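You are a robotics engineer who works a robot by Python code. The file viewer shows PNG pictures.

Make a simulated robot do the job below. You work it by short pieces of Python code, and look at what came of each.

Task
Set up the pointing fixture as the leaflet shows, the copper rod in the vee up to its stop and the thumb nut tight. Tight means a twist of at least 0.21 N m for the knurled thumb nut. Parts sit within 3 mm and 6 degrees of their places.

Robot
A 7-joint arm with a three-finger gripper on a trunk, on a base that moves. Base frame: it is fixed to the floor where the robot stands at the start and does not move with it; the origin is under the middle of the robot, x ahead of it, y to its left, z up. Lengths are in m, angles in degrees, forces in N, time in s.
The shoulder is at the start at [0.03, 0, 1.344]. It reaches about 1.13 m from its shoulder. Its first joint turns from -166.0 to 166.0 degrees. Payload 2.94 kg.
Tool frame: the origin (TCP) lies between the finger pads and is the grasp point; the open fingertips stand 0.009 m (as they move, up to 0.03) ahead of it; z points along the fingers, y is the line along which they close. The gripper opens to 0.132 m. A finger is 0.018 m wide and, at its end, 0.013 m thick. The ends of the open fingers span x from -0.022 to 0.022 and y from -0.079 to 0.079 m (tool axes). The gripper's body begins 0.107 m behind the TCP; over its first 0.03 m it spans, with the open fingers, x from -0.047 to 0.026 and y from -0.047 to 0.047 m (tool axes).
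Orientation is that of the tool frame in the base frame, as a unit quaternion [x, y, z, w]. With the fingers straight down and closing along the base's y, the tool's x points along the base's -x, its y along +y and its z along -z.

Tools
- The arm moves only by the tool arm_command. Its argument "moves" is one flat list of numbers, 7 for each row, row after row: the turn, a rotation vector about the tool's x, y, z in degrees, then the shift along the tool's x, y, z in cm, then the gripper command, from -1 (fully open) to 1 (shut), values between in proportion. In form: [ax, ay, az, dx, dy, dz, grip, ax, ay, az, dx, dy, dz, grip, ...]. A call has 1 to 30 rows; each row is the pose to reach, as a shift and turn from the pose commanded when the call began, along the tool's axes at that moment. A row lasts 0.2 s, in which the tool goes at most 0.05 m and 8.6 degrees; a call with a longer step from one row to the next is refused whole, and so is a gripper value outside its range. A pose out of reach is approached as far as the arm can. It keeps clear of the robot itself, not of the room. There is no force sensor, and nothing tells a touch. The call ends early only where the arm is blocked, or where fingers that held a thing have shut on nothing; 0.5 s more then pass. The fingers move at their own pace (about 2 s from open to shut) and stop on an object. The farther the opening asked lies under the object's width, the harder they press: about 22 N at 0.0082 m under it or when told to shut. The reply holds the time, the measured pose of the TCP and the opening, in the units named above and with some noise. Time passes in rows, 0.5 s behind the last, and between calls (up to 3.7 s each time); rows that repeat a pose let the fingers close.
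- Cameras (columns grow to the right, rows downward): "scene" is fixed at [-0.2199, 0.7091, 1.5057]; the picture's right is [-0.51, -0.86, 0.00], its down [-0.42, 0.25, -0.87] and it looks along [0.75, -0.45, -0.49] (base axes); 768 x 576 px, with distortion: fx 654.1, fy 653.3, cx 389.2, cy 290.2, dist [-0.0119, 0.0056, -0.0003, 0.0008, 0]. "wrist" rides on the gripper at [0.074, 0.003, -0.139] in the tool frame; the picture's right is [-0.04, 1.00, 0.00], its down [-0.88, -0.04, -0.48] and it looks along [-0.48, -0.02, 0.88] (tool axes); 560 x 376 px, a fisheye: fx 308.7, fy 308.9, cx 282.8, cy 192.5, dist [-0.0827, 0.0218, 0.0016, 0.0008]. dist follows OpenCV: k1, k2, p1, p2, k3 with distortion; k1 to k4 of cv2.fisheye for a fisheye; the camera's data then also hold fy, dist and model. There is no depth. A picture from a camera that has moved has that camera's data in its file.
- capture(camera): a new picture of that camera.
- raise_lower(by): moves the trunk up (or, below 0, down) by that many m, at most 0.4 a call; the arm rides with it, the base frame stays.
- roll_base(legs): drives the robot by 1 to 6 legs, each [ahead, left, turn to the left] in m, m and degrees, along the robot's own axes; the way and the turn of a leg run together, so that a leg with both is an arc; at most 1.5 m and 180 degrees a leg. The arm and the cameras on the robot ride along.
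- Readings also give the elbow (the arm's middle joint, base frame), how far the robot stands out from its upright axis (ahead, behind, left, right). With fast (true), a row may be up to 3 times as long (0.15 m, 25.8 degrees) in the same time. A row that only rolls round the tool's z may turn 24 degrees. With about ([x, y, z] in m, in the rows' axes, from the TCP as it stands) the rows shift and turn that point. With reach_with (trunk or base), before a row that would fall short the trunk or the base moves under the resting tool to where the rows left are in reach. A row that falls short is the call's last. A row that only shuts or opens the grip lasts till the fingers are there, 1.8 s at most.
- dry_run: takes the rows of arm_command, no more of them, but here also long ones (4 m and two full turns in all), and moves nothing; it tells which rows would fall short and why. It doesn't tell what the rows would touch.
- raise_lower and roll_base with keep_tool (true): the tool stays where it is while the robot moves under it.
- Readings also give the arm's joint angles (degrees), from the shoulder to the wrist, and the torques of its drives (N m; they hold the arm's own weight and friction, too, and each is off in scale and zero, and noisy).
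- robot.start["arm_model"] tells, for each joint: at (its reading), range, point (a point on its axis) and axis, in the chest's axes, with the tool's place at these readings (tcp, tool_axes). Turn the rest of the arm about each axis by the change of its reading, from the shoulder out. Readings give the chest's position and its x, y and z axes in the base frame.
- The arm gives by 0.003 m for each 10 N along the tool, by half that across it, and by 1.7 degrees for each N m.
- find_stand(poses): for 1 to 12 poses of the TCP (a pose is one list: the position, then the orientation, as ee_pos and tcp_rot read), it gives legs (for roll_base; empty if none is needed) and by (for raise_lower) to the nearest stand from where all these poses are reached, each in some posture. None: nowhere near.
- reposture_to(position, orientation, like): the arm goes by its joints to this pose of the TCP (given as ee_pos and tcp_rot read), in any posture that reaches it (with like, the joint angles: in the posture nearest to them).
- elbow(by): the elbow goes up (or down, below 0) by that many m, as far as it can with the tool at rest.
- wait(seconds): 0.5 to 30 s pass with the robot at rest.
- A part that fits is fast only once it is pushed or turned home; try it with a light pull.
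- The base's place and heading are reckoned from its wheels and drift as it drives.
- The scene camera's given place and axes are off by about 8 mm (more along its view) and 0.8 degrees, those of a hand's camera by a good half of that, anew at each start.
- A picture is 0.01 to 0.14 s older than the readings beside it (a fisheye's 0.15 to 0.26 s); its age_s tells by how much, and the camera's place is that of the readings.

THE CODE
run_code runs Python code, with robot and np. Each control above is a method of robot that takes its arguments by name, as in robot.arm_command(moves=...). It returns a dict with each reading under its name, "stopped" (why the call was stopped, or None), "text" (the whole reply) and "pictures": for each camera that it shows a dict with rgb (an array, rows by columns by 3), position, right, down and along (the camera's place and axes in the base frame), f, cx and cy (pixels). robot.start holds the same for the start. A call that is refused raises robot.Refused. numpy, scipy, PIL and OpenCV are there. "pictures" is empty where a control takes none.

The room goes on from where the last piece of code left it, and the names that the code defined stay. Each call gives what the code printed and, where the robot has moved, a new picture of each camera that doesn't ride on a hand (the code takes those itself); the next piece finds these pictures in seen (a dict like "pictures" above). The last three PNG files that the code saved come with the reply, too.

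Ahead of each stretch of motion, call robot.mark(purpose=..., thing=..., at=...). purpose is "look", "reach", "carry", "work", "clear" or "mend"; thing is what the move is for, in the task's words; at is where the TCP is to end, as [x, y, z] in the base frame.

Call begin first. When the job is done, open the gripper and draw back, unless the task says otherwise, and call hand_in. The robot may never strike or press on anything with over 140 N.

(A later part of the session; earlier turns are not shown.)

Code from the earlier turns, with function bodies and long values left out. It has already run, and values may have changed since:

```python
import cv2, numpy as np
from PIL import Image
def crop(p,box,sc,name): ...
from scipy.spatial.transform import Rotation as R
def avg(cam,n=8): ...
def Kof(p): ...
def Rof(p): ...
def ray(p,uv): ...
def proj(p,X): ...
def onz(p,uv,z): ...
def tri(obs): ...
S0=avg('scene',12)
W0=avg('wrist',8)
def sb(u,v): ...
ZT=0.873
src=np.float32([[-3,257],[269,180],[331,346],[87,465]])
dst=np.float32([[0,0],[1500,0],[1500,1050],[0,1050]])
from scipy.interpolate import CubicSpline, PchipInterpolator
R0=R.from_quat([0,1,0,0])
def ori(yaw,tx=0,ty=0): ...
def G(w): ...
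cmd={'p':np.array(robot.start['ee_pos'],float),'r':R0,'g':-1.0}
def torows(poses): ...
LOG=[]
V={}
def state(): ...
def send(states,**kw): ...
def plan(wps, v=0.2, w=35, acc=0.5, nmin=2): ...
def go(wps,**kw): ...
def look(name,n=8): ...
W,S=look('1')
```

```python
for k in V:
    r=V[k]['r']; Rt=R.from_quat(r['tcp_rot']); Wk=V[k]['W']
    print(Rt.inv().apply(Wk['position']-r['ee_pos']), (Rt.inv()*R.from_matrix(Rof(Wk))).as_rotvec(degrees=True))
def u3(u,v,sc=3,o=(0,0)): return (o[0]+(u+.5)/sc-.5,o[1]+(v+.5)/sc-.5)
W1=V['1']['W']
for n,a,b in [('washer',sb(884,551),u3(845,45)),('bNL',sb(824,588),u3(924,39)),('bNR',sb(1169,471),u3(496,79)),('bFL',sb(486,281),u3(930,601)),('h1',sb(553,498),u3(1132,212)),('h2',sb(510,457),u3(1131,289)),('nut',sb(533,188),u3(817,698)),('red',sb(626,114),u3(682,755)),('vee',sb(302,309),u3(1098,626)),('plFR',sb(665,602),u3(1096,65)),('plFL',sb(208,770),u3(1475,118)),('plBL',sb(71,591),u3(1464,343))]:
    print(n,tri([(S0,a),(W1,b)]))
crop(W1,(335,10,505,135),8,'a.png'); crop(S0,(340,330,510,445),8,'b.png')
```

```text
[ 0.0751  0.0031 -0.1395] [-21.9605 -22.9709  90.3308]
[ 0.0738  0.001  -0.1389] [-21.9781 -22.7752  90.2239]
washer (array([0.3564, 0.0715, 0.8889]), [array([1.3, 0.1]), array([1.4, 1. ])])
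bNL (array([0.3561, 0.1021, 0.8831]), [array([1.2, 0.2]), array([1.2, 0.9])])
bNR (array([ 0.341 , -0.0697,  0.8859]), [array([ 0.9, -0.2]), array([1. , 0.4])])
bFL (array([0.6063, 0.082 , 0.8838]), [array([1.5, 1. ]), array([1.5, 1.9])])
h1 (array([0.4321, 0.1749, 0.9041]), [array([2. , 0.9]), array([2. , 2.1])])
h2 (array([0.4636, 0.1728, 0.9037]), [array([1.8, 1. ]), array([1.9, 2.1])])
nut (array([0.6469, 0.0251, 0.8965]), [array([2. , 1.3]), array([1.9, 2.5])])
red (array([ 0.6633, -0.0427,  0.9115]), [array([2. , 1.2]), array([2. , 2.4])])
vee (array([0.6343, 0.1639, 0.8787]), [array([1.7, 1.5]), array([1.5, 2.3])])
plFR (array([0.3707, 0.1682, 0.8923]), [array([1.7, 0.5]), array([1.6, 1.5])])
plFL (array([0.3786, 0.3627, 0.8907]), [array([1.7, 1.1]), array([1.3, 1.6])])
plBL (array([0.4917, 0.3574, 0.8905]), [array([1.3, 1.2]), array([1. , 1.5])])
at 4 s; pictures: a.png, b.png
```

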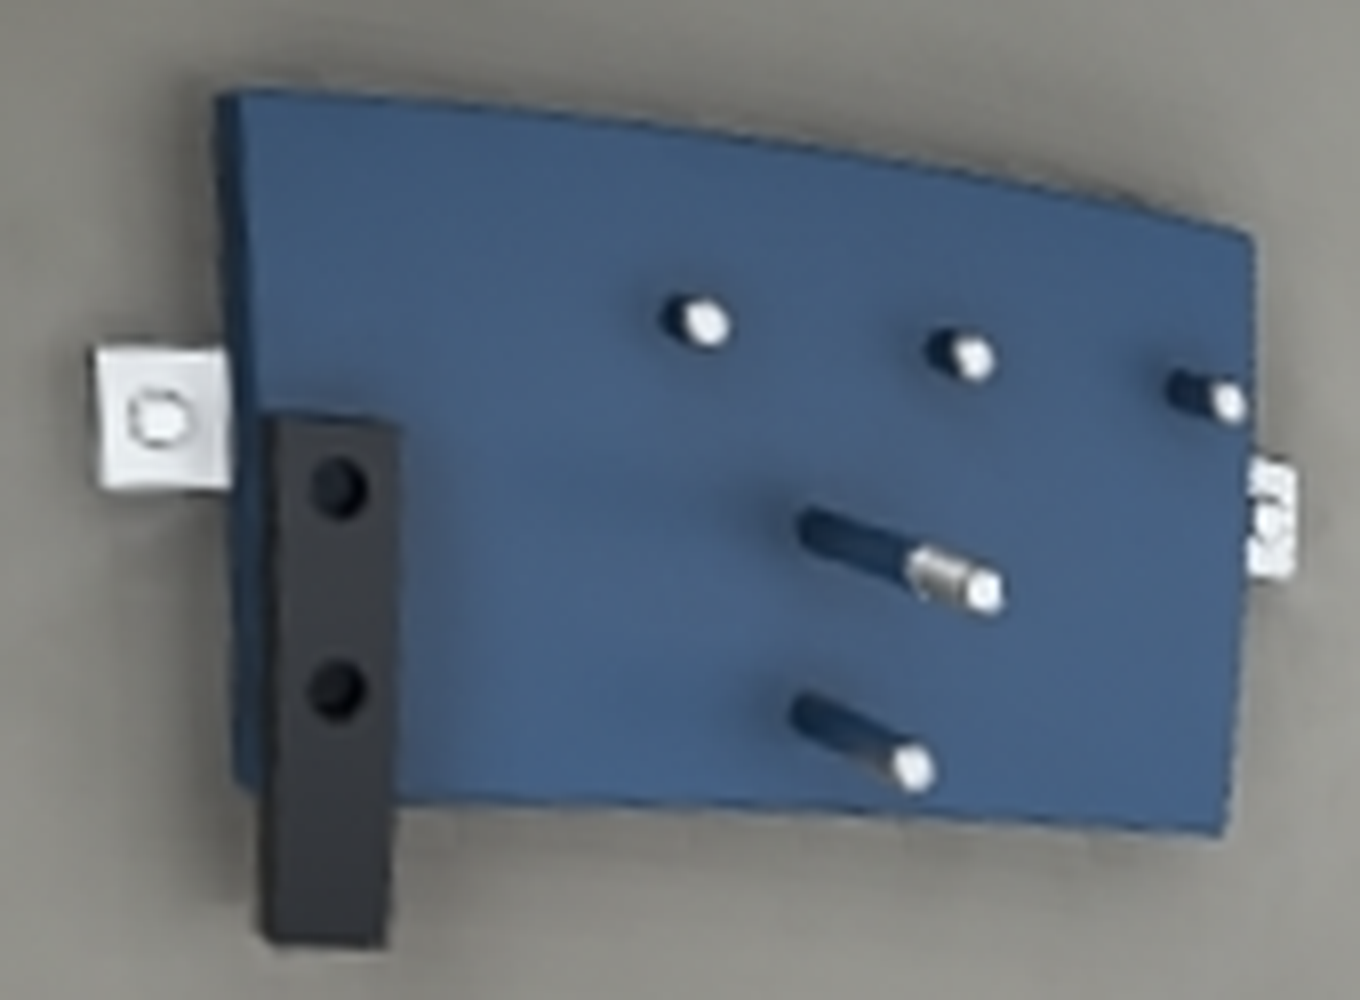

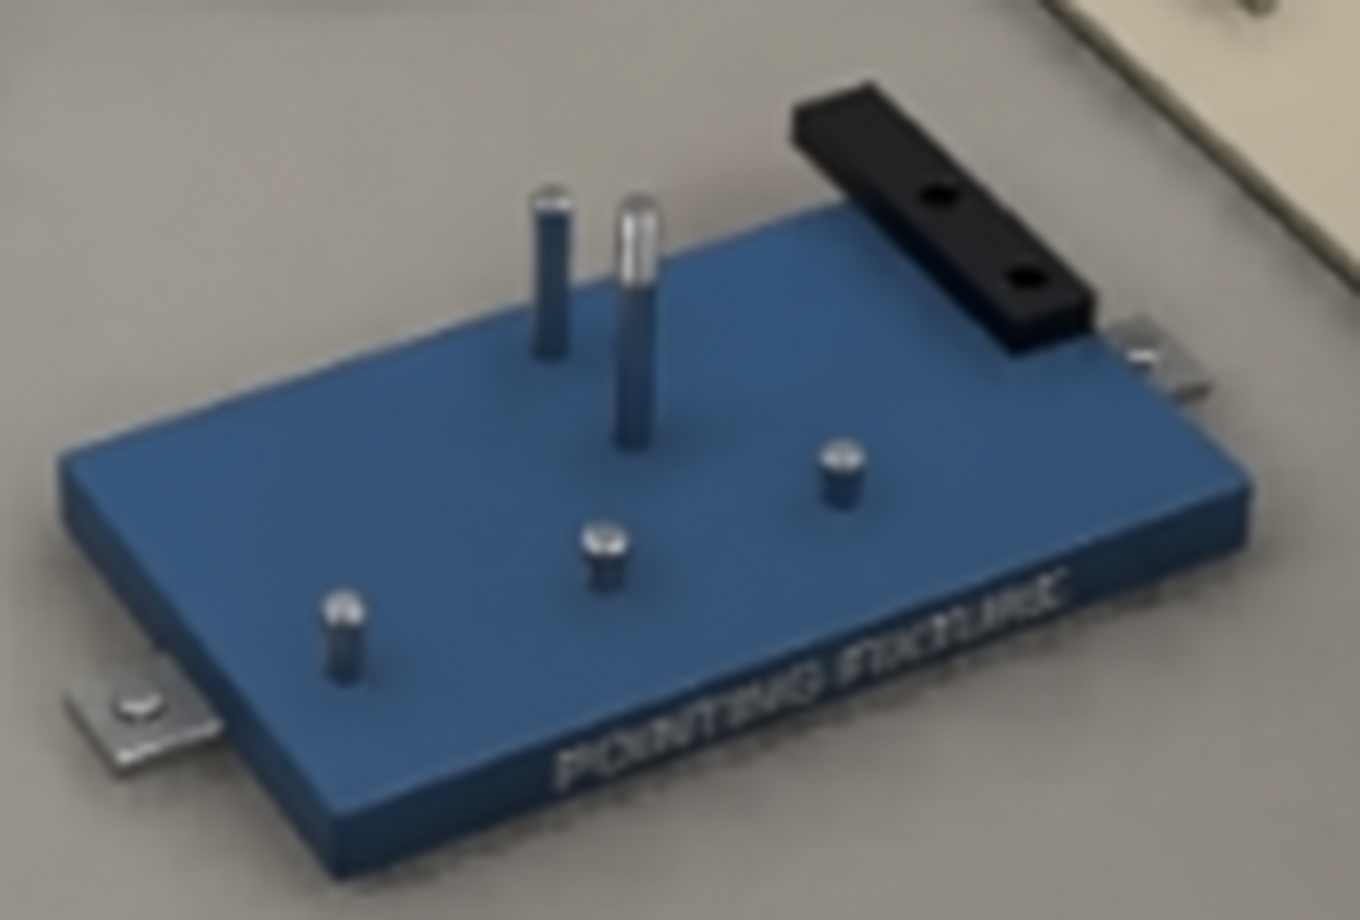

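```python
robot.mark(purpose='reach',thing='vee block',at=[0.667,0.193,0.91])
r=go([dict(p=[0.62,0.17,1.05],yaw=-20),dict(p=[0.664,0.193,0.985],yaw=-24)],v=0.2)
W,S=look('2'); crop(W,(0,0,560,376),3,'a.png')
for k in V:
    s=V[k]['state']; Rt=ori(*s[3:6]); Wk=V[k]['W']
    print(Rt.inv().apply(Wk['position']-s[:3]), (Rt.inv()*R.from_matrix(Rof(Wk))).as_rotvec(degrees=True))
crop(S,(300,130,470,340),5,'b.png')
```

```text
rows 10 t 6.0 stopped None pos [0.6626, 0.1953, 0.9873] err mm [-1.4  2.3  2.3] rot err [-0.09  0.14 -0.13] w 0.1072
  q [-17.0, 41.7, 24.7, 75.9, 0.0, 37.5, 41.2] tau [2.97, -30.95, -21.18, -8.56, -0.24, -0.7, -0.21] chest [0.008, 0.0047, 1.3429]
[ 0.0748  0.0028 -0.1397] [-21.9567 -22.7939  90.3754]
[ 0.0764  0.0021 -0.141 ] [-22.0208 -22.9484  90.5563]
[ 0.0743  0.0034 -0.1416] [-21.6472 -22.7931  90.4465]
at 6 s; pictures: scene, a.png, b.png
```

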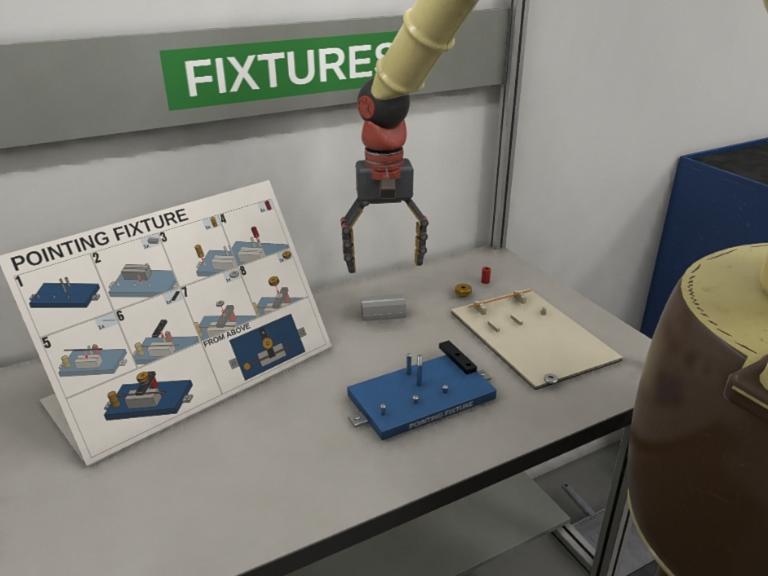

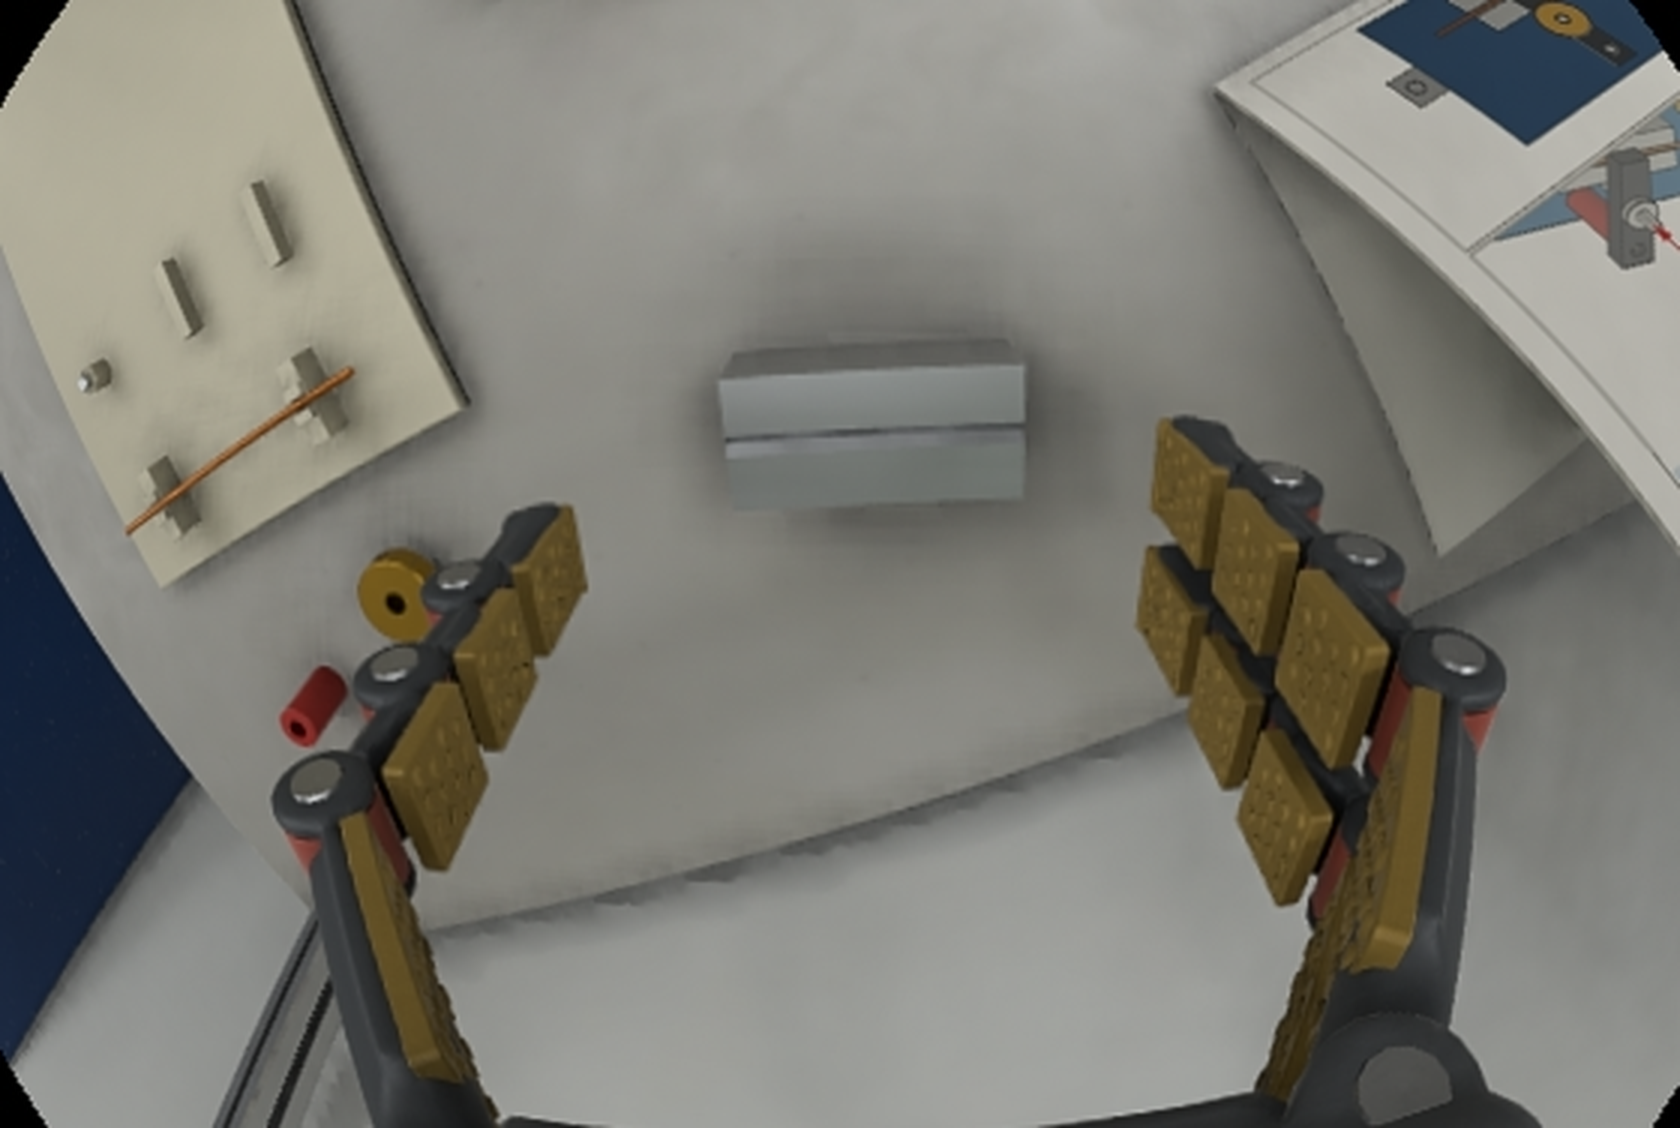

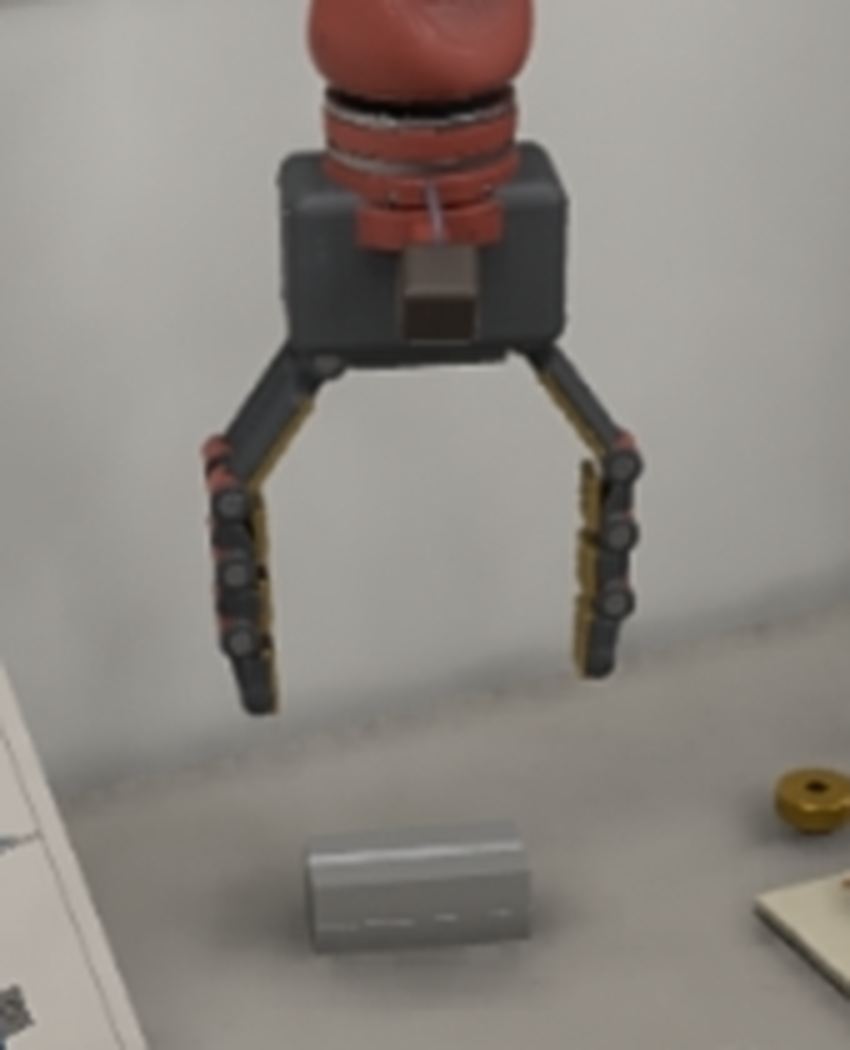

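```python
W2=V['2']['W'];S2=V['2']['S']
crop(W2,(15,50,205,260),6,'a.png'); crop(W2,(230,100,450,250),6,'b.png'); crop(W1,(160,120,330,270),8,'c.png')
```

```text
at 6 s; pictures: a.png, b.png, c.png
```

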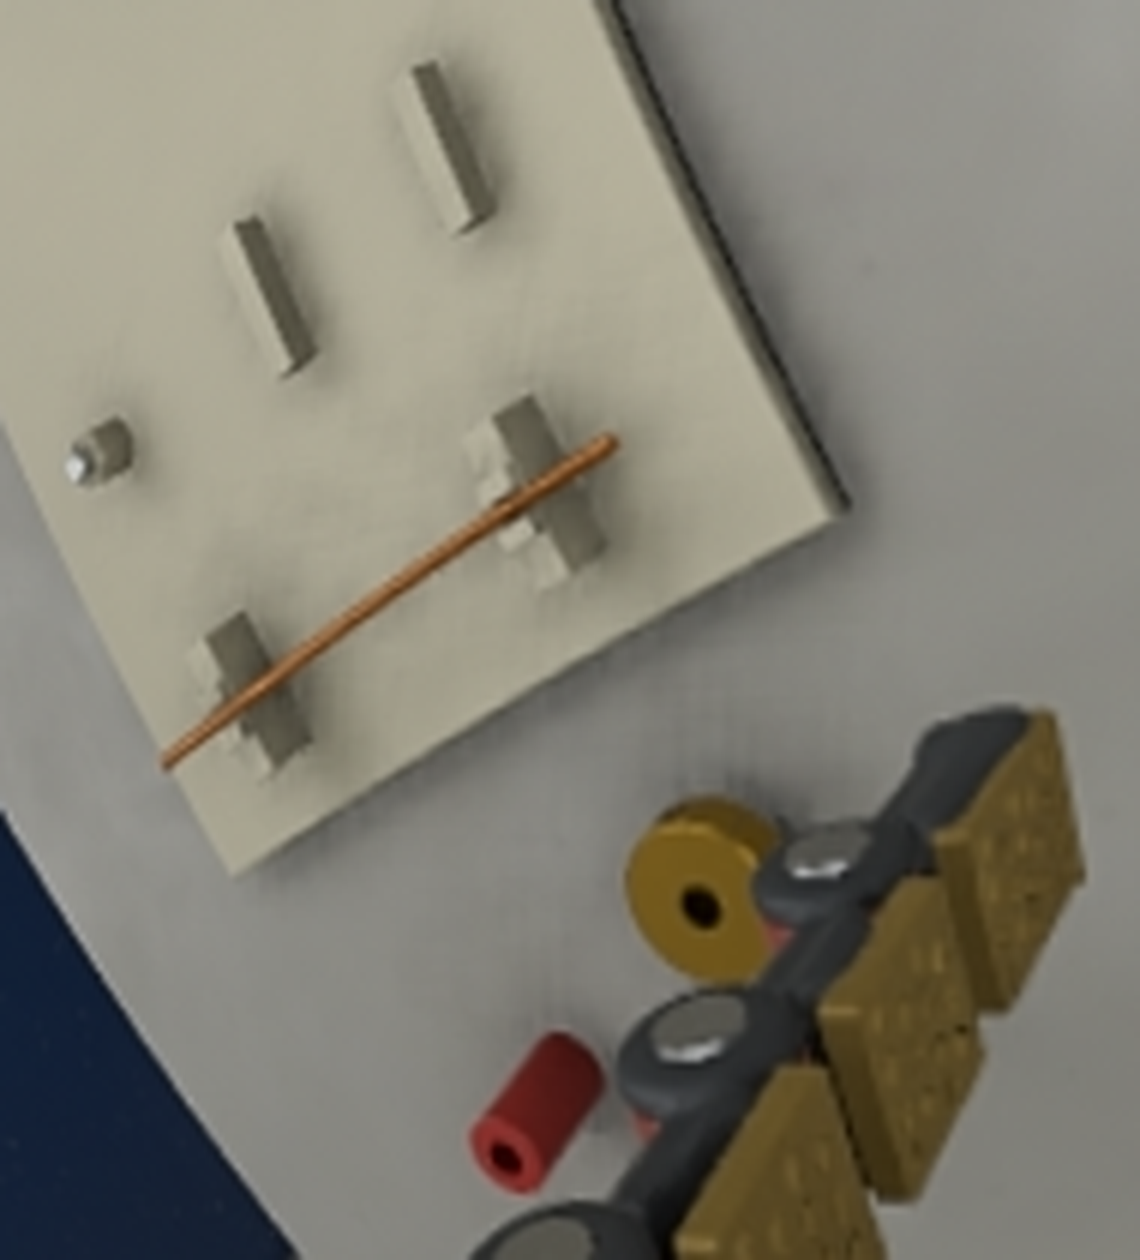

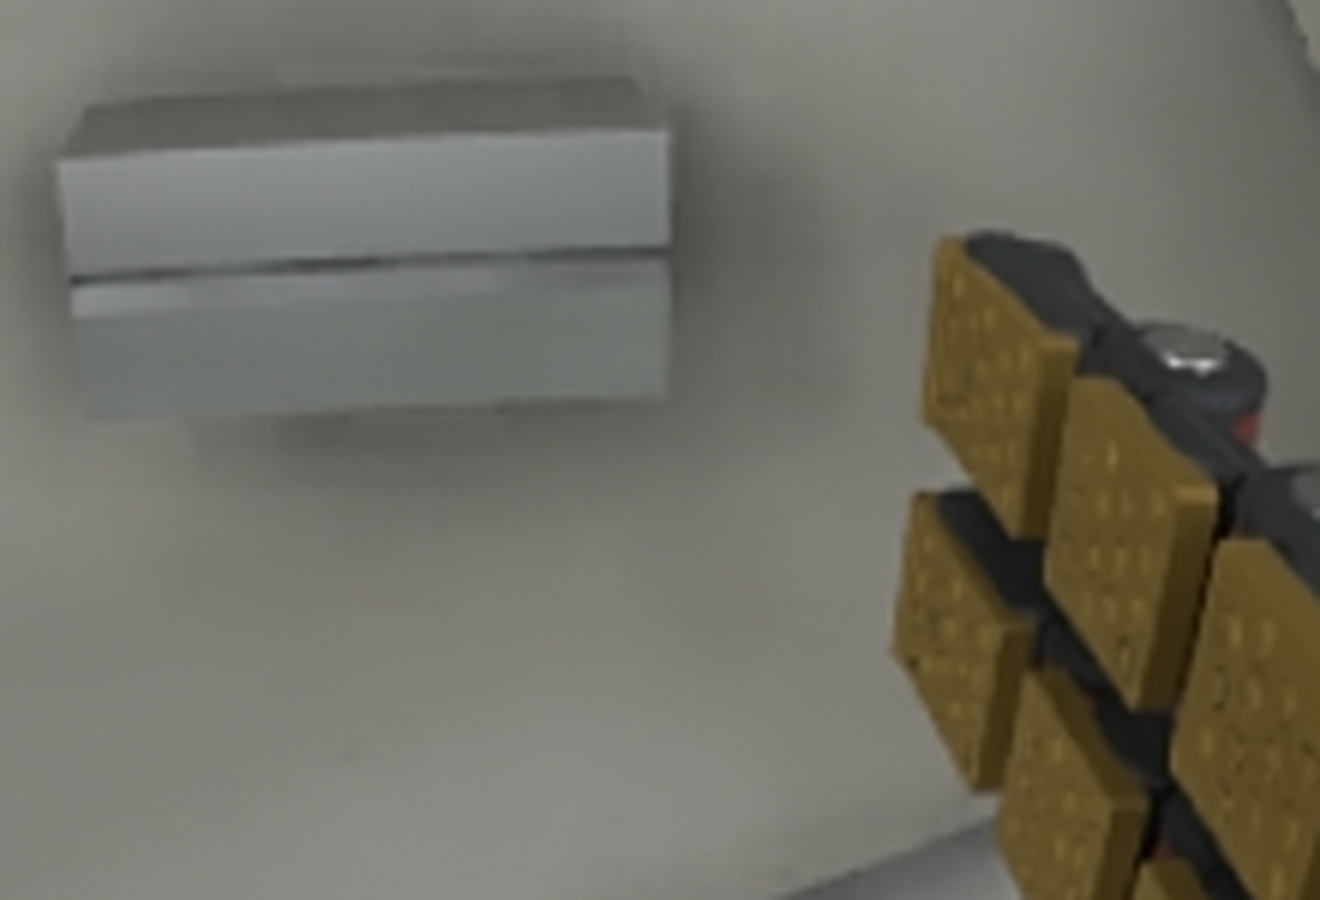

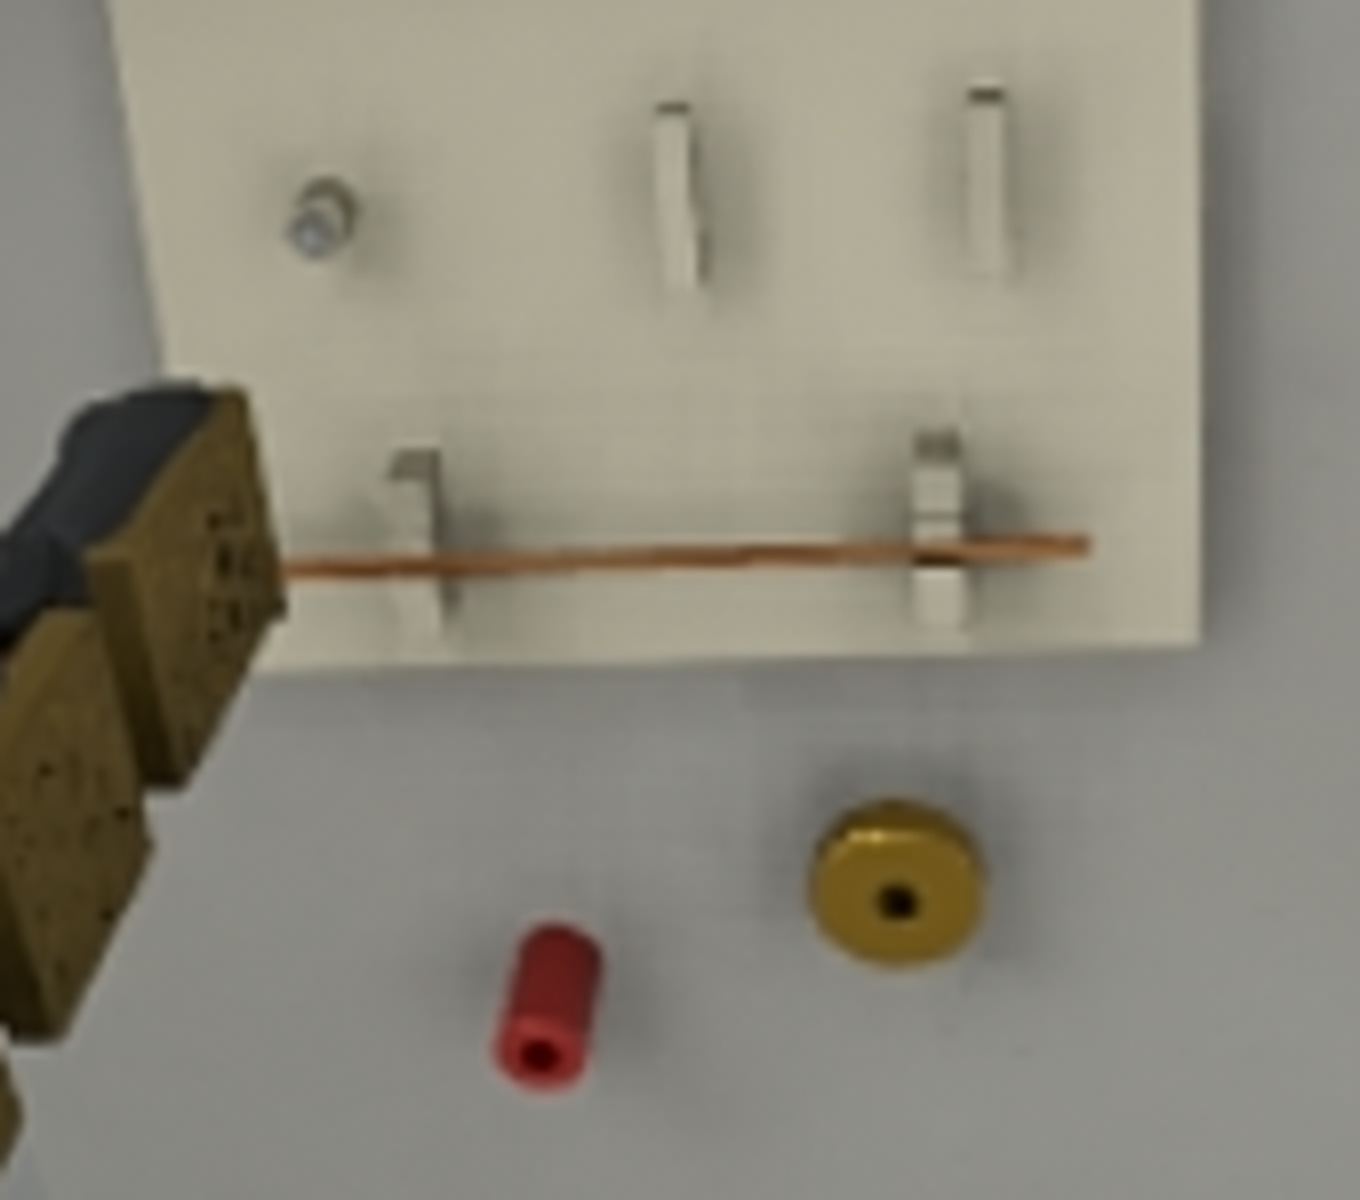

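```python
crop(S0,(440,255,630,400),8,'a.png'); crop(S2,(330,230,440,330),12,'b.png'); crop(W0,(395,15,560,260),6,'c.png')
```

```text
at 6 s; pictures: a.png, b.png, c.png
```

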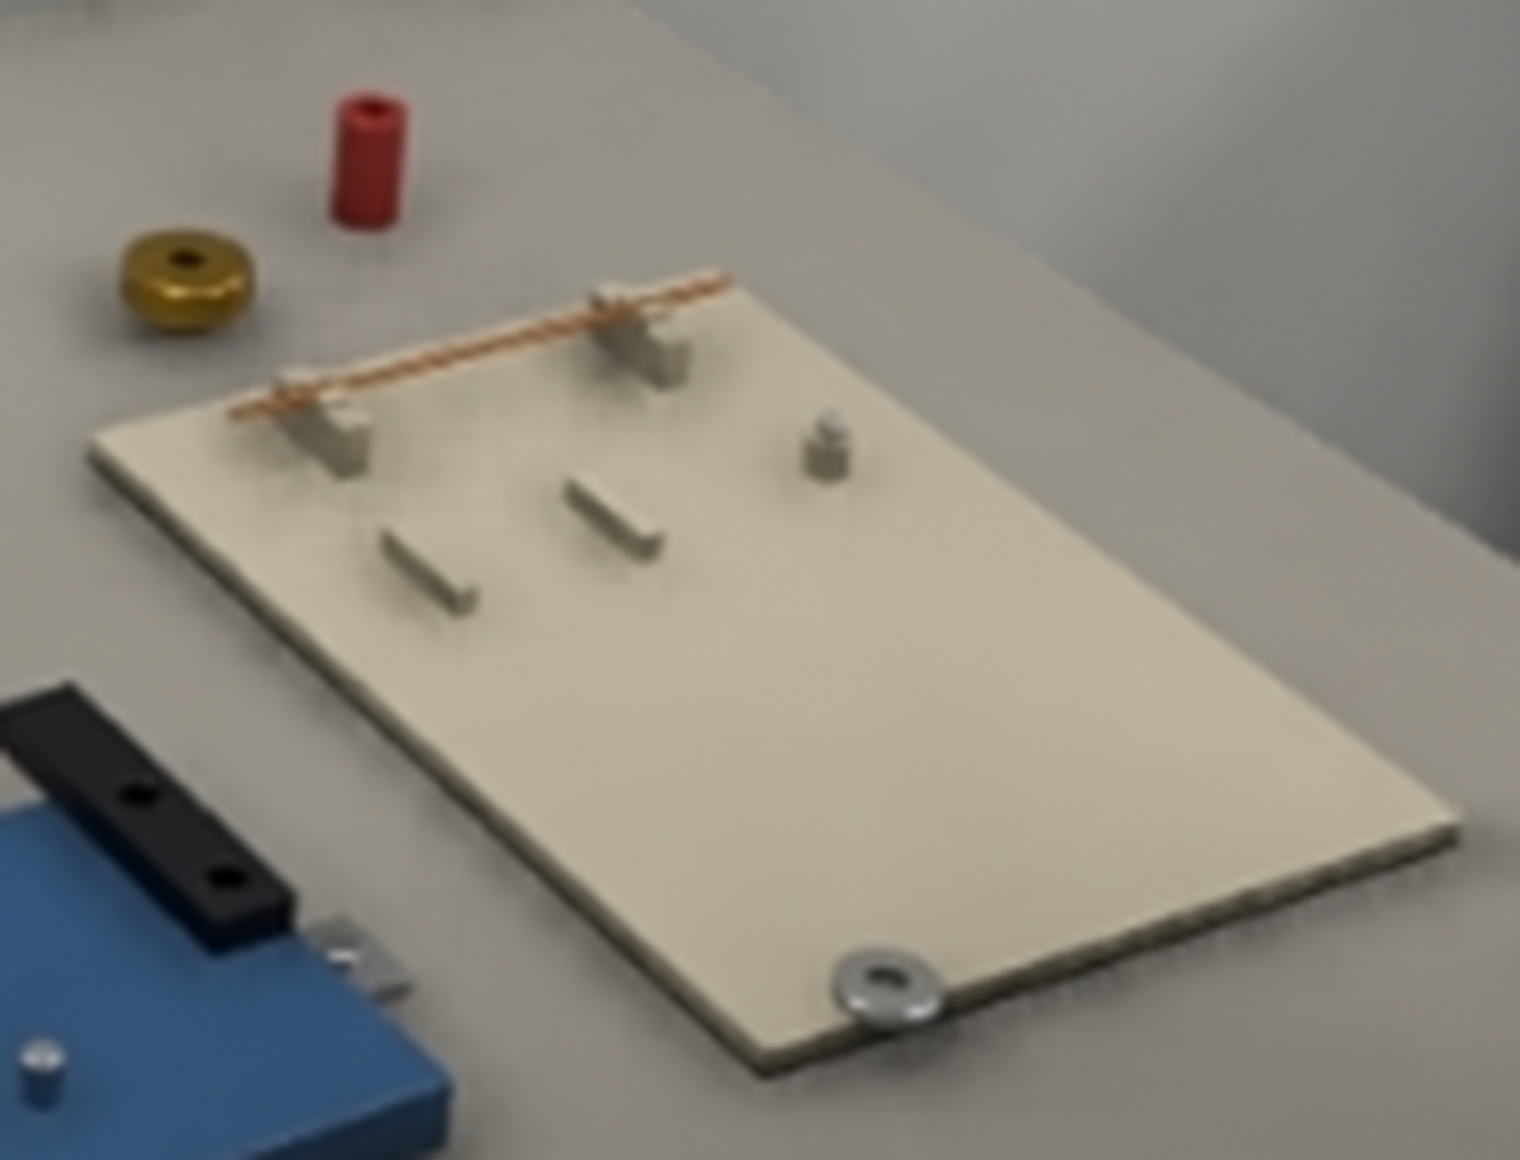

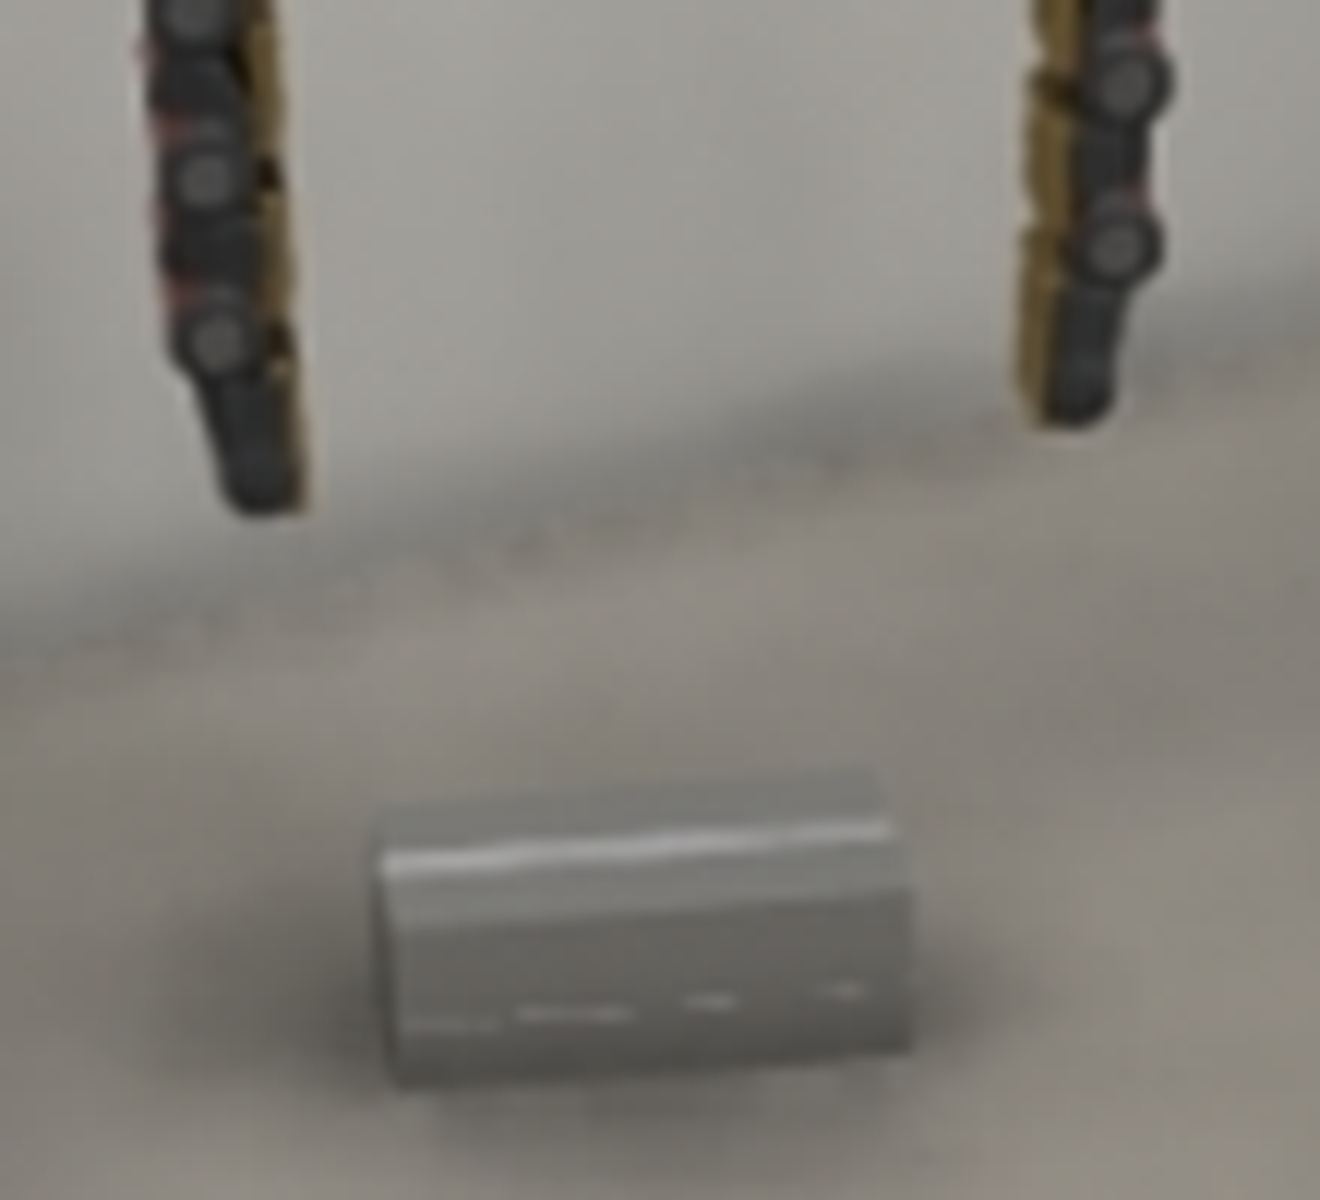

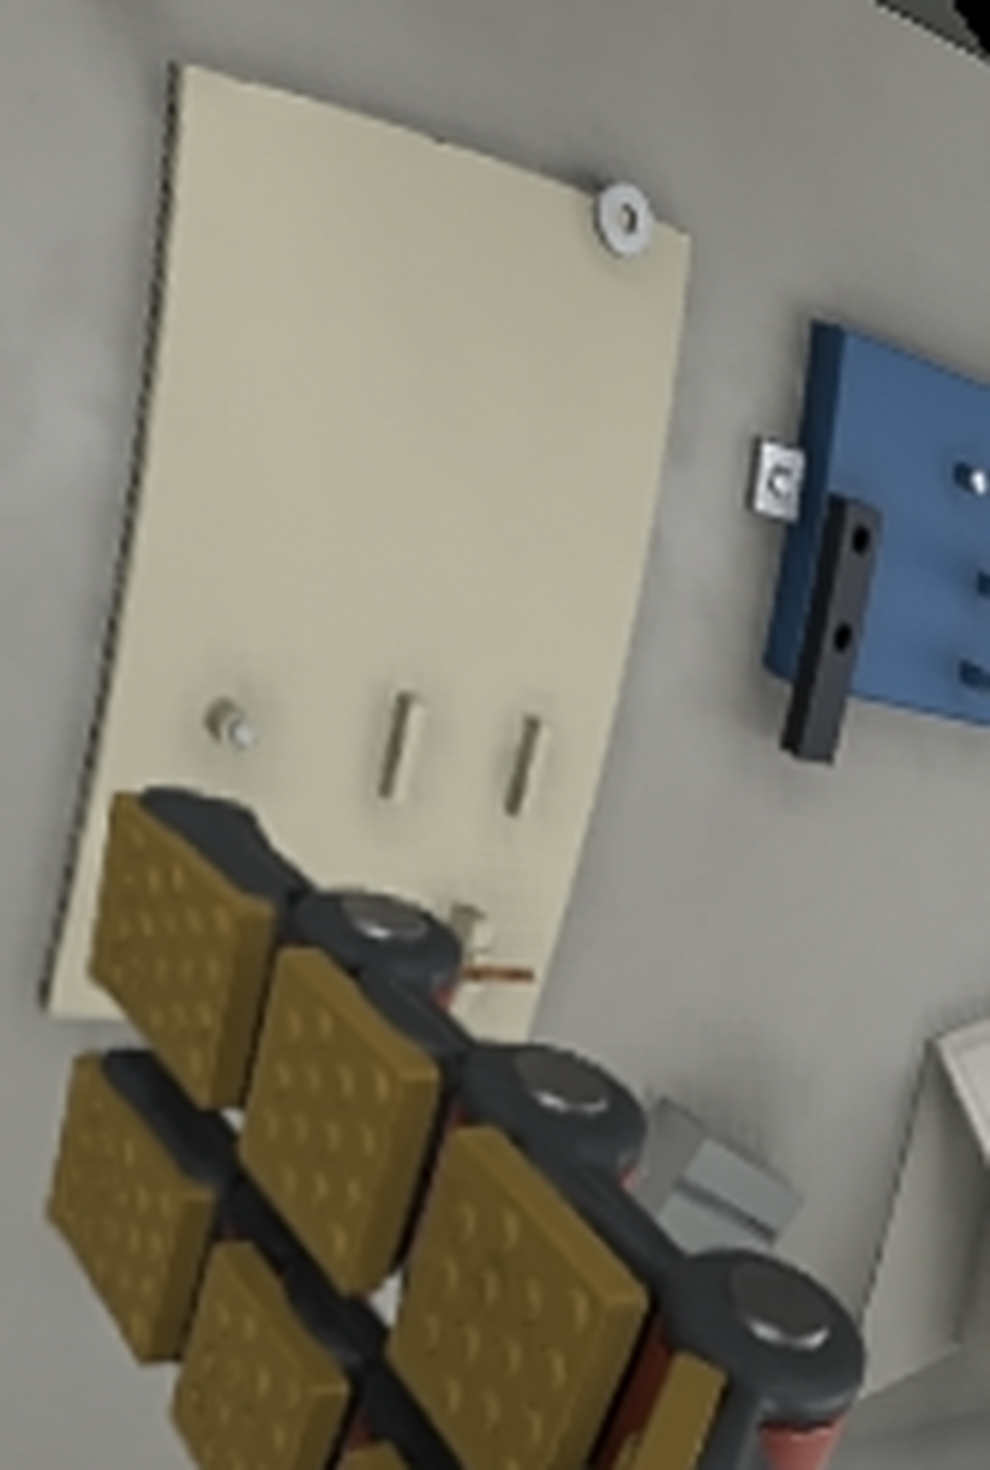

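```python
from scipy.optimize import least_squares
OBS=[]; TOBS=[]
def add(view,o,sc,d,sig=0.4):
    for n,(u,v) in d.items(): OBS.append((view,n,np.array(u3(u,v,sc,o)),sig))
def addt(cam,view,o,sc,d,sig=0.6):
    for n,(u,v) in d.items(): TOBS.append((cam,view,n,np.array(u3(u,v,sc,o)),sig))
add('S',(440,255),8,dict(washer=(887,979),bNL=(765,1053),bNR=(1461,819),bFL=(87,441),h1=(227,877),h2=(139,794),nut=(186,259),red=(373,108),rodL=(231,416),rodR=(731,281),peg=(831,418)))
add('S',(340,330),8,dict(plFR=(1253,484),plFL=(335,815),plBL=(59,461),plFLb=(338,882),plFRb=(1248,547),pinS=(343,602),pin1=(605,534),pin2=(842,451),stud=(639,204),post=(552,195),sN1=(792,105),sN2=(872,81),boltR=(1143,350)))
add('S',(350,280),16,dict(vTNL=(207,440),vTNR=(895,388),vTFL=(177,273),vTFR=(845,223),vBNL=(207,657),vBNR=(897,603)))
add('0',(395,15),6,dict(washer=(627,219),bNL=(690,236),bNR=(184,65),bFR=(49,1016),h1=(860,537),h2=(843,636),rodL=(533,975),peg=(243,735),plFR=(845,327),plFRb=(813,319),pin2=(982,481),boltR=(783,484),sN1=(833,765),vTNR=(708,1139),vTNL=(803,1198),vBNR=(663,1097),leaf=(938,1043)))
add('1',(160,120),8,dict(bFL=(1200,645),nut=(897,902),red=(540,1054),rodL=(1090,545),peg=(311,237)))
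add('1',(335,10),8,dict(plFR=(243,93),plFRb=(217,93),plFL=(1254,235),plBL=(1223,836),pinS=(1232,402),pin1=(976,357),pin2=(709,323),stud=(987,592),post=(916,769),h1=(338,487),h2=(336,690),sN1=(387,948),sN2=(270,946),boltR=(163,419)))
add('1',(0,0),3,dict(washer=(845,45),bNL=(924,39),bNR=(496,79),vBNR=(1098,626)),0.5)
add('2',(15,50),6,dict(bFL=(834,517),bFR=(235,877),nut=(700,907),red=(505,1157),rodL=(615,441),rodR=(164,764),peg=(75,467)))
add('2',(230,100),6,dict(vTNR=(58,160),vTNL=(669,129),vTFL=(667,397),vTFR=(86,420),vBNR=(86,106),vBNL=(637,78)))
add('2',(0,0),3,dict(leaf=(1216,89)),0.8)
# pad corners: (finger, x side, tip/root)
addt('W','2',(230,100),6,{('f1',1,0):(938,238),('f1',-1,0):(921,417),('f2',1,0):(914,494),('f2',-1,0):(891,655),('f1',1,1):(1048,342),('f1',-1,1):(1015,538),('f2',1,1):(1008,626),('f2',-1,1):(976,793)})
addt('W','2',(15,50),6,{('t',1,0):(1054,713),('t',-1,0):(1086,880),('t',1,1):(964,836),('t',-1,1):(1006,1012)})
addt('W','0',(395,15),6,{('f1',1,0):(113,795),('f1',-1,0):(88,972),('f2',1,0):(78,1056),('f2',-1,0):(46,1215),('f1',1,1):(247,905),('f1',-1,1):(205,1108),('f2',1,1):(190,1193),('f2',-1,1):(143,1362)})
addt('S','2',(330,230),12,{('f1',1,0):(313,514),('t',1,0):(1024,428)},0.5)
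def mount():
    ps=[];rs=[]
    for k in V:
        r=V[k]['r']; Rt=R.from_quat(r['tcp_rot']); Wk=V[k]['W']
        ps.append(Rt.inv().apply(Wk['position']-r['ee_pos'])); rs.append((Rt.inv()*R.from_matrix(Rof(Wk))).as_quat())
    return np.clip(np.mean(ps,0),np.array([0.074,0.003,-0.139])-5e-4,np.array([0.074,0.003,-0.139])+5e-4),R.from_quat(rs).mean()
def mk(p,pos,Rm):
    q=dict(p); q['position']=pos; q['right'],q['down'],q['along']=Rm.T; return q
def fproj(p,pos,Rm,X):
    c=(np.atleast_2d(X)-pos)@Rm; x=c[:,0]/c[:,2]; y=c[:,1]/c[:,2]; k=p['dist']; r2=x*x+y*y
    if p['model']=='fisheye':
        r=np.sqrt(r2)+1e-12; t=np.arctan(r); s=t*(1+k[0]*t**2+k[1]*t**4+k[2]*t**6+k[3]*t**8)/r; xd=x*s; yd=y*s
    else:
        s=1+k[0]*r2+k[1]*r2**2+k[4]*r2**3; xd=x*s+2*k[2]*x*y+k[3]*(r2+2*x*x); yd=y*s+k[2]*(r2+2*y*y)+2*k[3]*x*y
    return np.c_[p['f']*xd+p['cx'],p['fy']*yd+p['cy']]
SAMEZ=[['bNL','bNR','bFL','bFR'],['plFR','plFL','plBL','plBR'],['plFLb','plFRb','vBNL','vBNR'],['vTNL','vTNR','vTFL','vTFR'],['h1','h2','sN1','sN2'],['rodL','rodR'],['pin1','pin2']]
CAL={}
def BA(sp=0.0006,sr=0.08,verbose=True):
    Mp,Mr=mount()
    views=sorted({o[0] for o in OBS if o[0]!='S'}|{o[1] for o in TOBS}); names=sorted({o[1] for o in OBS}); tv=sorted({o[1] for o in TOBS})
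    names=[n for n in names if len([o for o in OBS if o[1]==n])>1]
    P={k:(S0 if k=='S' else V[k]['W']) for k in views+['S']}; RM={k:Rof(P[k]) for k in P}
    X0=[CAL['X'][n] if n in CAL.get('X',{}) else tri([(P[o[0]],o[2]) for o in OBS if o[1]==n])[0] for n in names]
    nv=len(views)
    x0=np.r_[np.zeros(12+6*nv),np.ravel(X0),[0.009,0.013,0.02],np.ravel([[V[k]['r']['gripper_width'],0.02] for k in tv])]
    def un(x):
        C={'S':(S0['position']+x[:3],R.from_rotvec(x[3:6]).as_matrix()@RM['S'])}; T={}
        dR=R.from_rotvec(x[9:12]).as_matrix()
        for i,k in enumerate(views):
            e=x[12+6*i:18+6*i]; Rt=RM[k]@Mr.as_matrix().T; pt=P[k]['position']-Rt@Mp+e[:3]; Rt=R.from_rotvec(e[3:]).as_matrix()@Rt
            T[k]=(pt,Rt); C[k]=(pt+Rt@(Mp+x[6:9]),Rt@dR@Mr.as_matrix())
        j=12+6*nv; X=dict(zip(names,x[j:j+3*len(names)].reshape(-1,3))); j+=3*len(names)
        return C,T,X,x[j:j+3],dict(zip(tv,x[j+3:].reshape(-1,2)))
    def res(x,show=False):
        C,T,X,(a,c,l),F=un(x); out=[]
        for k,n,uv,sg in OBS:
            if n not in X: continue
            e=fproj(P[k],*C[k],X[n])[0]-uv; out+=list(e/sg)
            if show and np.abs(e).max()>0.8: print('  res',k,n,e.round(2))
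        for cam,k,(f,sx,root),uv,sg in TOBS:
            w,zt=F[k]; q=np.array([{'t':0,'f1':c,'f2':-c}[f]+sx*a,(-1 if f=='t' else 1)*w/2,zt-root*l]); Xw=T[k][0]+T[k][1]@q
            kk='S' if cam=='S' else k; e=fproj(P[kk],*C[kk],Xw)[0]-uv; out+=list(e/sg)
            if show and np.abs(e).max()>0.8: print('  tres',cam,k,f,sx,root,e.round(2))
        for g in SAMEZ:
            z=np.array([X[n][2] for n in g if n in X]); out+=list((z-z.mean())/0.0002)
        out+=list(x[:3]/0.008)+list(x[3:6]/np.radians(.6))+list(x[6:9]/0.004)+list(x[9:12]/np.radians(.35))
        e=x[12:12+6*nv].reshape(-1,6); out+=list(e[:,:3].ravel()/sp)+list(e[:,3:].ravel()/np.radians(sr))
        out+=[(a-0.009)/0.0007,(c-0.013)/0.0004]
        for k in tv: out.append((F[k][0]-V[k]['r']['gripper_width'])/0.0004)
        out.append((F['0'][1]-0.009)/0.0005)
        return np.array(out)
    s=least_squares(res,x0,x_scale=0.001,loss='soft_l1',f_scale=2)
    C,T,X,geo,F=un(s.x); sd=np.sqrt(np.diag(np.linalg.inv(s.jac.T@s.jac)))
    CAL.update(C=C,T=T,X=X,F=F,Mp=Mp,Mr=Mr,cp=Mp+s.x[6:9],cR=R.from_rotvec(s.x[9:12]).as_matrix()@Mr.as_matrix())
    print('cost',s.cost,'n',len(s.fun),len(x0)); res(s.x,True)
    print('scene',s.x[:3],np.degrees(s.x[3:6]),'wrist',s.x[6:9],np.degrees(s.x[9:12]),'sd',sd[6:9],np.degrees(sd[9:12]))
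    print('geo',geo,F)
    if verbose:
        for i,k in enumerate(views): print(k,s.x[12+6*i:15+6*i]*1e3,np.degrees(s.x[15+6*i:18+6*i]),'tcp-cmd',(T[k][0]-V[k]['state'][:3])*1e3)
        for i,n in enumerate(names): print(n,X[n],sd[12+6*nv+3*i:15+6*nv+3*i])
BA()
```

```text
cost 60.807686844156095 n 267 130
  res 1 vBNR [-0.97  0.17]
  tres W 2 f1 1 0 [ 0.81 -0.18]
  tres W 2 f1 -1 0 [ 0.91 -0.59]
  tres W 2 f2 -1 0 [ 1.1  -0.98]
  tres W 2 f1 1 1 [-1.31  0.13]
  tres W 2 f2 1 1 [-1.32  0.28]
  tres W 2 f2 -1 1 [-1.02  0.64]
  tres W 2 t -1 0 [-0.79 -1.01]
  tres W 2 t 1 1 [1.09 0.14]
  tres W 2 t -1 1 [0.96 1.05]
  tres W 0 f1 1 0 [ 0.78 -0.95]
  tres W 0 f1 -1 0 [ 0.91 -0.27]
  tres W 0 f2 1 0 [ 0.48 -0.86]
  tres W 0 f2 -1 0 [ 1.07 -0.8 ]
  tres W 0 f1 1 1 [-1.23  0.41]
  tres W 0 f2 1 1 [-1.19  0.72]
  tres W 0 f2 -1 1 [-0.31  0.95]
scene [-0.01   -0.0004 -0.0005] [0.616  0.2649 0.0785] wrist [-0.0013 -0.0029  0.0087] [-0.1217 -0.1003 -0.1943] sd [0.0004 0.0003 0.0007] [0.0992 0.1436 0.0906]
geo [0.0087 0.0128 0.0252] {'0': array([0.132 , 0.0089]), '2': array([0.1075, 0.0195])}
0 [-0.0597 -0.2462 -0.0565] [ 0.0094 -0.0196 -0.0715] tcp-cmd [-1.1413  0.1067  0.4085]
1 [0.6463 1.0322 0.0494] [ 0.0635 -0.0458 -0.0455] tcp-cmd [-1.8099  0.542   1.9771]
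2 [-0.5002 -0.6033  0.0097] [-0.166   0.0305  0.1728] tcp-cmd [-1.3251  0.1917  2.1214]
bFL [0.6134 0.0802 0.863 ] [0.0008 0.0007 0.0011]
bFR [ 0.5988 -0.0975  0.863 ] [0.001  0.0009 0.0011]
bNL [0.3561 0.1009 0.863 ] [0.0009 0.0009 0.0011]
bNR [ 0.341 -0.077  0.863] [0.0009 0.0008 0.0011]
boltR [0.4237 0.1526 0.8652] [0.0008 0.0008 0.0013]
h1 [0.4332 0.1748 0.8852] [0.0008 0.0008 0.0011]
h2 [0.4653 0.173  0.8852] [0.0008 0.0008 0.0011]
leaf [0.6231 0.3253 0.8637] [0.0011 0.0017 0.0025]
nut [0.6556 0.0207 0.8732] [0.001  0.0009 0.0013]
peg [ 0.5125 -0.0567  0.8775] [0.0008 0.0007 0.0011]
pin1 [0.4075 0.2909 0.8869] [0.0009 0.001  0.0012]
pin2 [0.4053 0.239  0.8868] [0.0008 0.001  0.0012]
pinS [0.4098 0.3453 0.8924] [0.001  0.0011 0.0013]
plBL [0.4936 0.3606 0.8745] [0.001  0.0011 0.0012]
plFL [0.3786 0.3656 0.8746] [0.0011 0.0012 0.0012]
plFR [0.37   0.1679 0.8744] [0.0009 0.0009 0.0012]
plFRb [0.3697 0.168  0.8584] [0.0009 0.0009 0.0011]
post [0.4723 0.2622 0.9138] [0.0009 0.0009 0.0013]
red [ 0.6744 -0.0498  0.8868] [0.0011 0.001  0.0014]
rodL [0.5825 0.0627 0.8794] [0.0008 0.0007 0.0011]
rodR [ 0.5706 -0.0768  0.8794] [0.001  0.0011 0.0011]
sN1 [0.5075 0.1804 0.8852] [0.0008 0.0008 0.0011]
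sN2 [0.5061 0.1609 0.8852] [0.0008 0.0008 0.0011]
stud [0.4404 0.2635 0.932 ] [0.0009 0.001  0.0012]
vBNL [0.6716 0.2365 0.8584] [0.0009 0.0008 0.0011]
vBNR [0.6406 0.163  0.8584] [0.0008 0.0007 0.0011]
vTFL [0.7066 0.2212 0.8873] [0.0009 0.0008 0.0012]
vTFR [0.6749 0.1481 0.8873] [0.0009 0.0008 0.0012]
vTNL [0.6713 0.236  0.8873] [0.0008 0.0008 0.0012]
vTNR [0.6406 0.1628 0.8873] [0.0008 0.0007 0.0012]
washer [0.3564 0.0693 0.8688] [0.0009 0.0009 0.0012]
at 6 s; pictures: none, as the robot has not moved
```

```python
def Sc(S): return mk(S,*CAL['C']['S'])
def toolpose(k):
    if k in CAL['T']: return CAL['T'][k]
    Wk=V[k]['W']; Rt=Rof(Wk)@CAL['Mr'].as_matrix().T; return Wk['position']-Rt@CAL['Mp'],Rt
def Wc(k):
    pt,Rt=toolpose(k); return mk(V[k]['W'],pt+Rt@CAL['cp'],Rt@CAL['cR'])
def Wt(k): return mk(V[k]['W'],CAL['cp'],CAL['cR'])
def over(p,box,sc,name,pts=(),lines=(),gain=1.0):
    im=np.array(Image.fromarray(np.clip(p['rgb']*gain,0,255).astype(np.uint8)).crop(box).resize(((box[2]-box[0])*sc,(box[3]-box[1])*sc),Image.LANCZOS))
    f=lambda X:((proj(p,np.atleast_2d(X))-box[:2]+.5)*sc-.5)
    for X in pts:
        u=f(X)[0]; cv2.circle(im,tuple((u*16).astype(int).tolist()),32,(0,255,0),-1,cv2.LINE_AA,4)
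    for L in lines: cv2.polylines(im,[(f(L)*16).astype(np.int32)],False,(255,0,255),1,cv2.LINE_AA,4)
    Image.fromarray(im).save(name)
def padpts(k,w,zt):
    pt,Rt=toolpose(k); return [pt+Rt@np.array([c+s*.009,sy*w/2,zt]) for c,sy in((0,-1),(.013,1),(-.013,1)) for s in(1,-1)]
over(Sc(S0),(635,90,745,175),12,'a.png',padpts('0',.132,.009))
over(Sc(V['1']['S']),(470,160,580,245),12,'b.png',padpts('1',.1075,.0195))
over(Wc('0'),(100,160,200,250),12,'c.png',padpts('0',.132,.009))
```

```text
at 6 s; pictures: a.png, b.png, c.png
```

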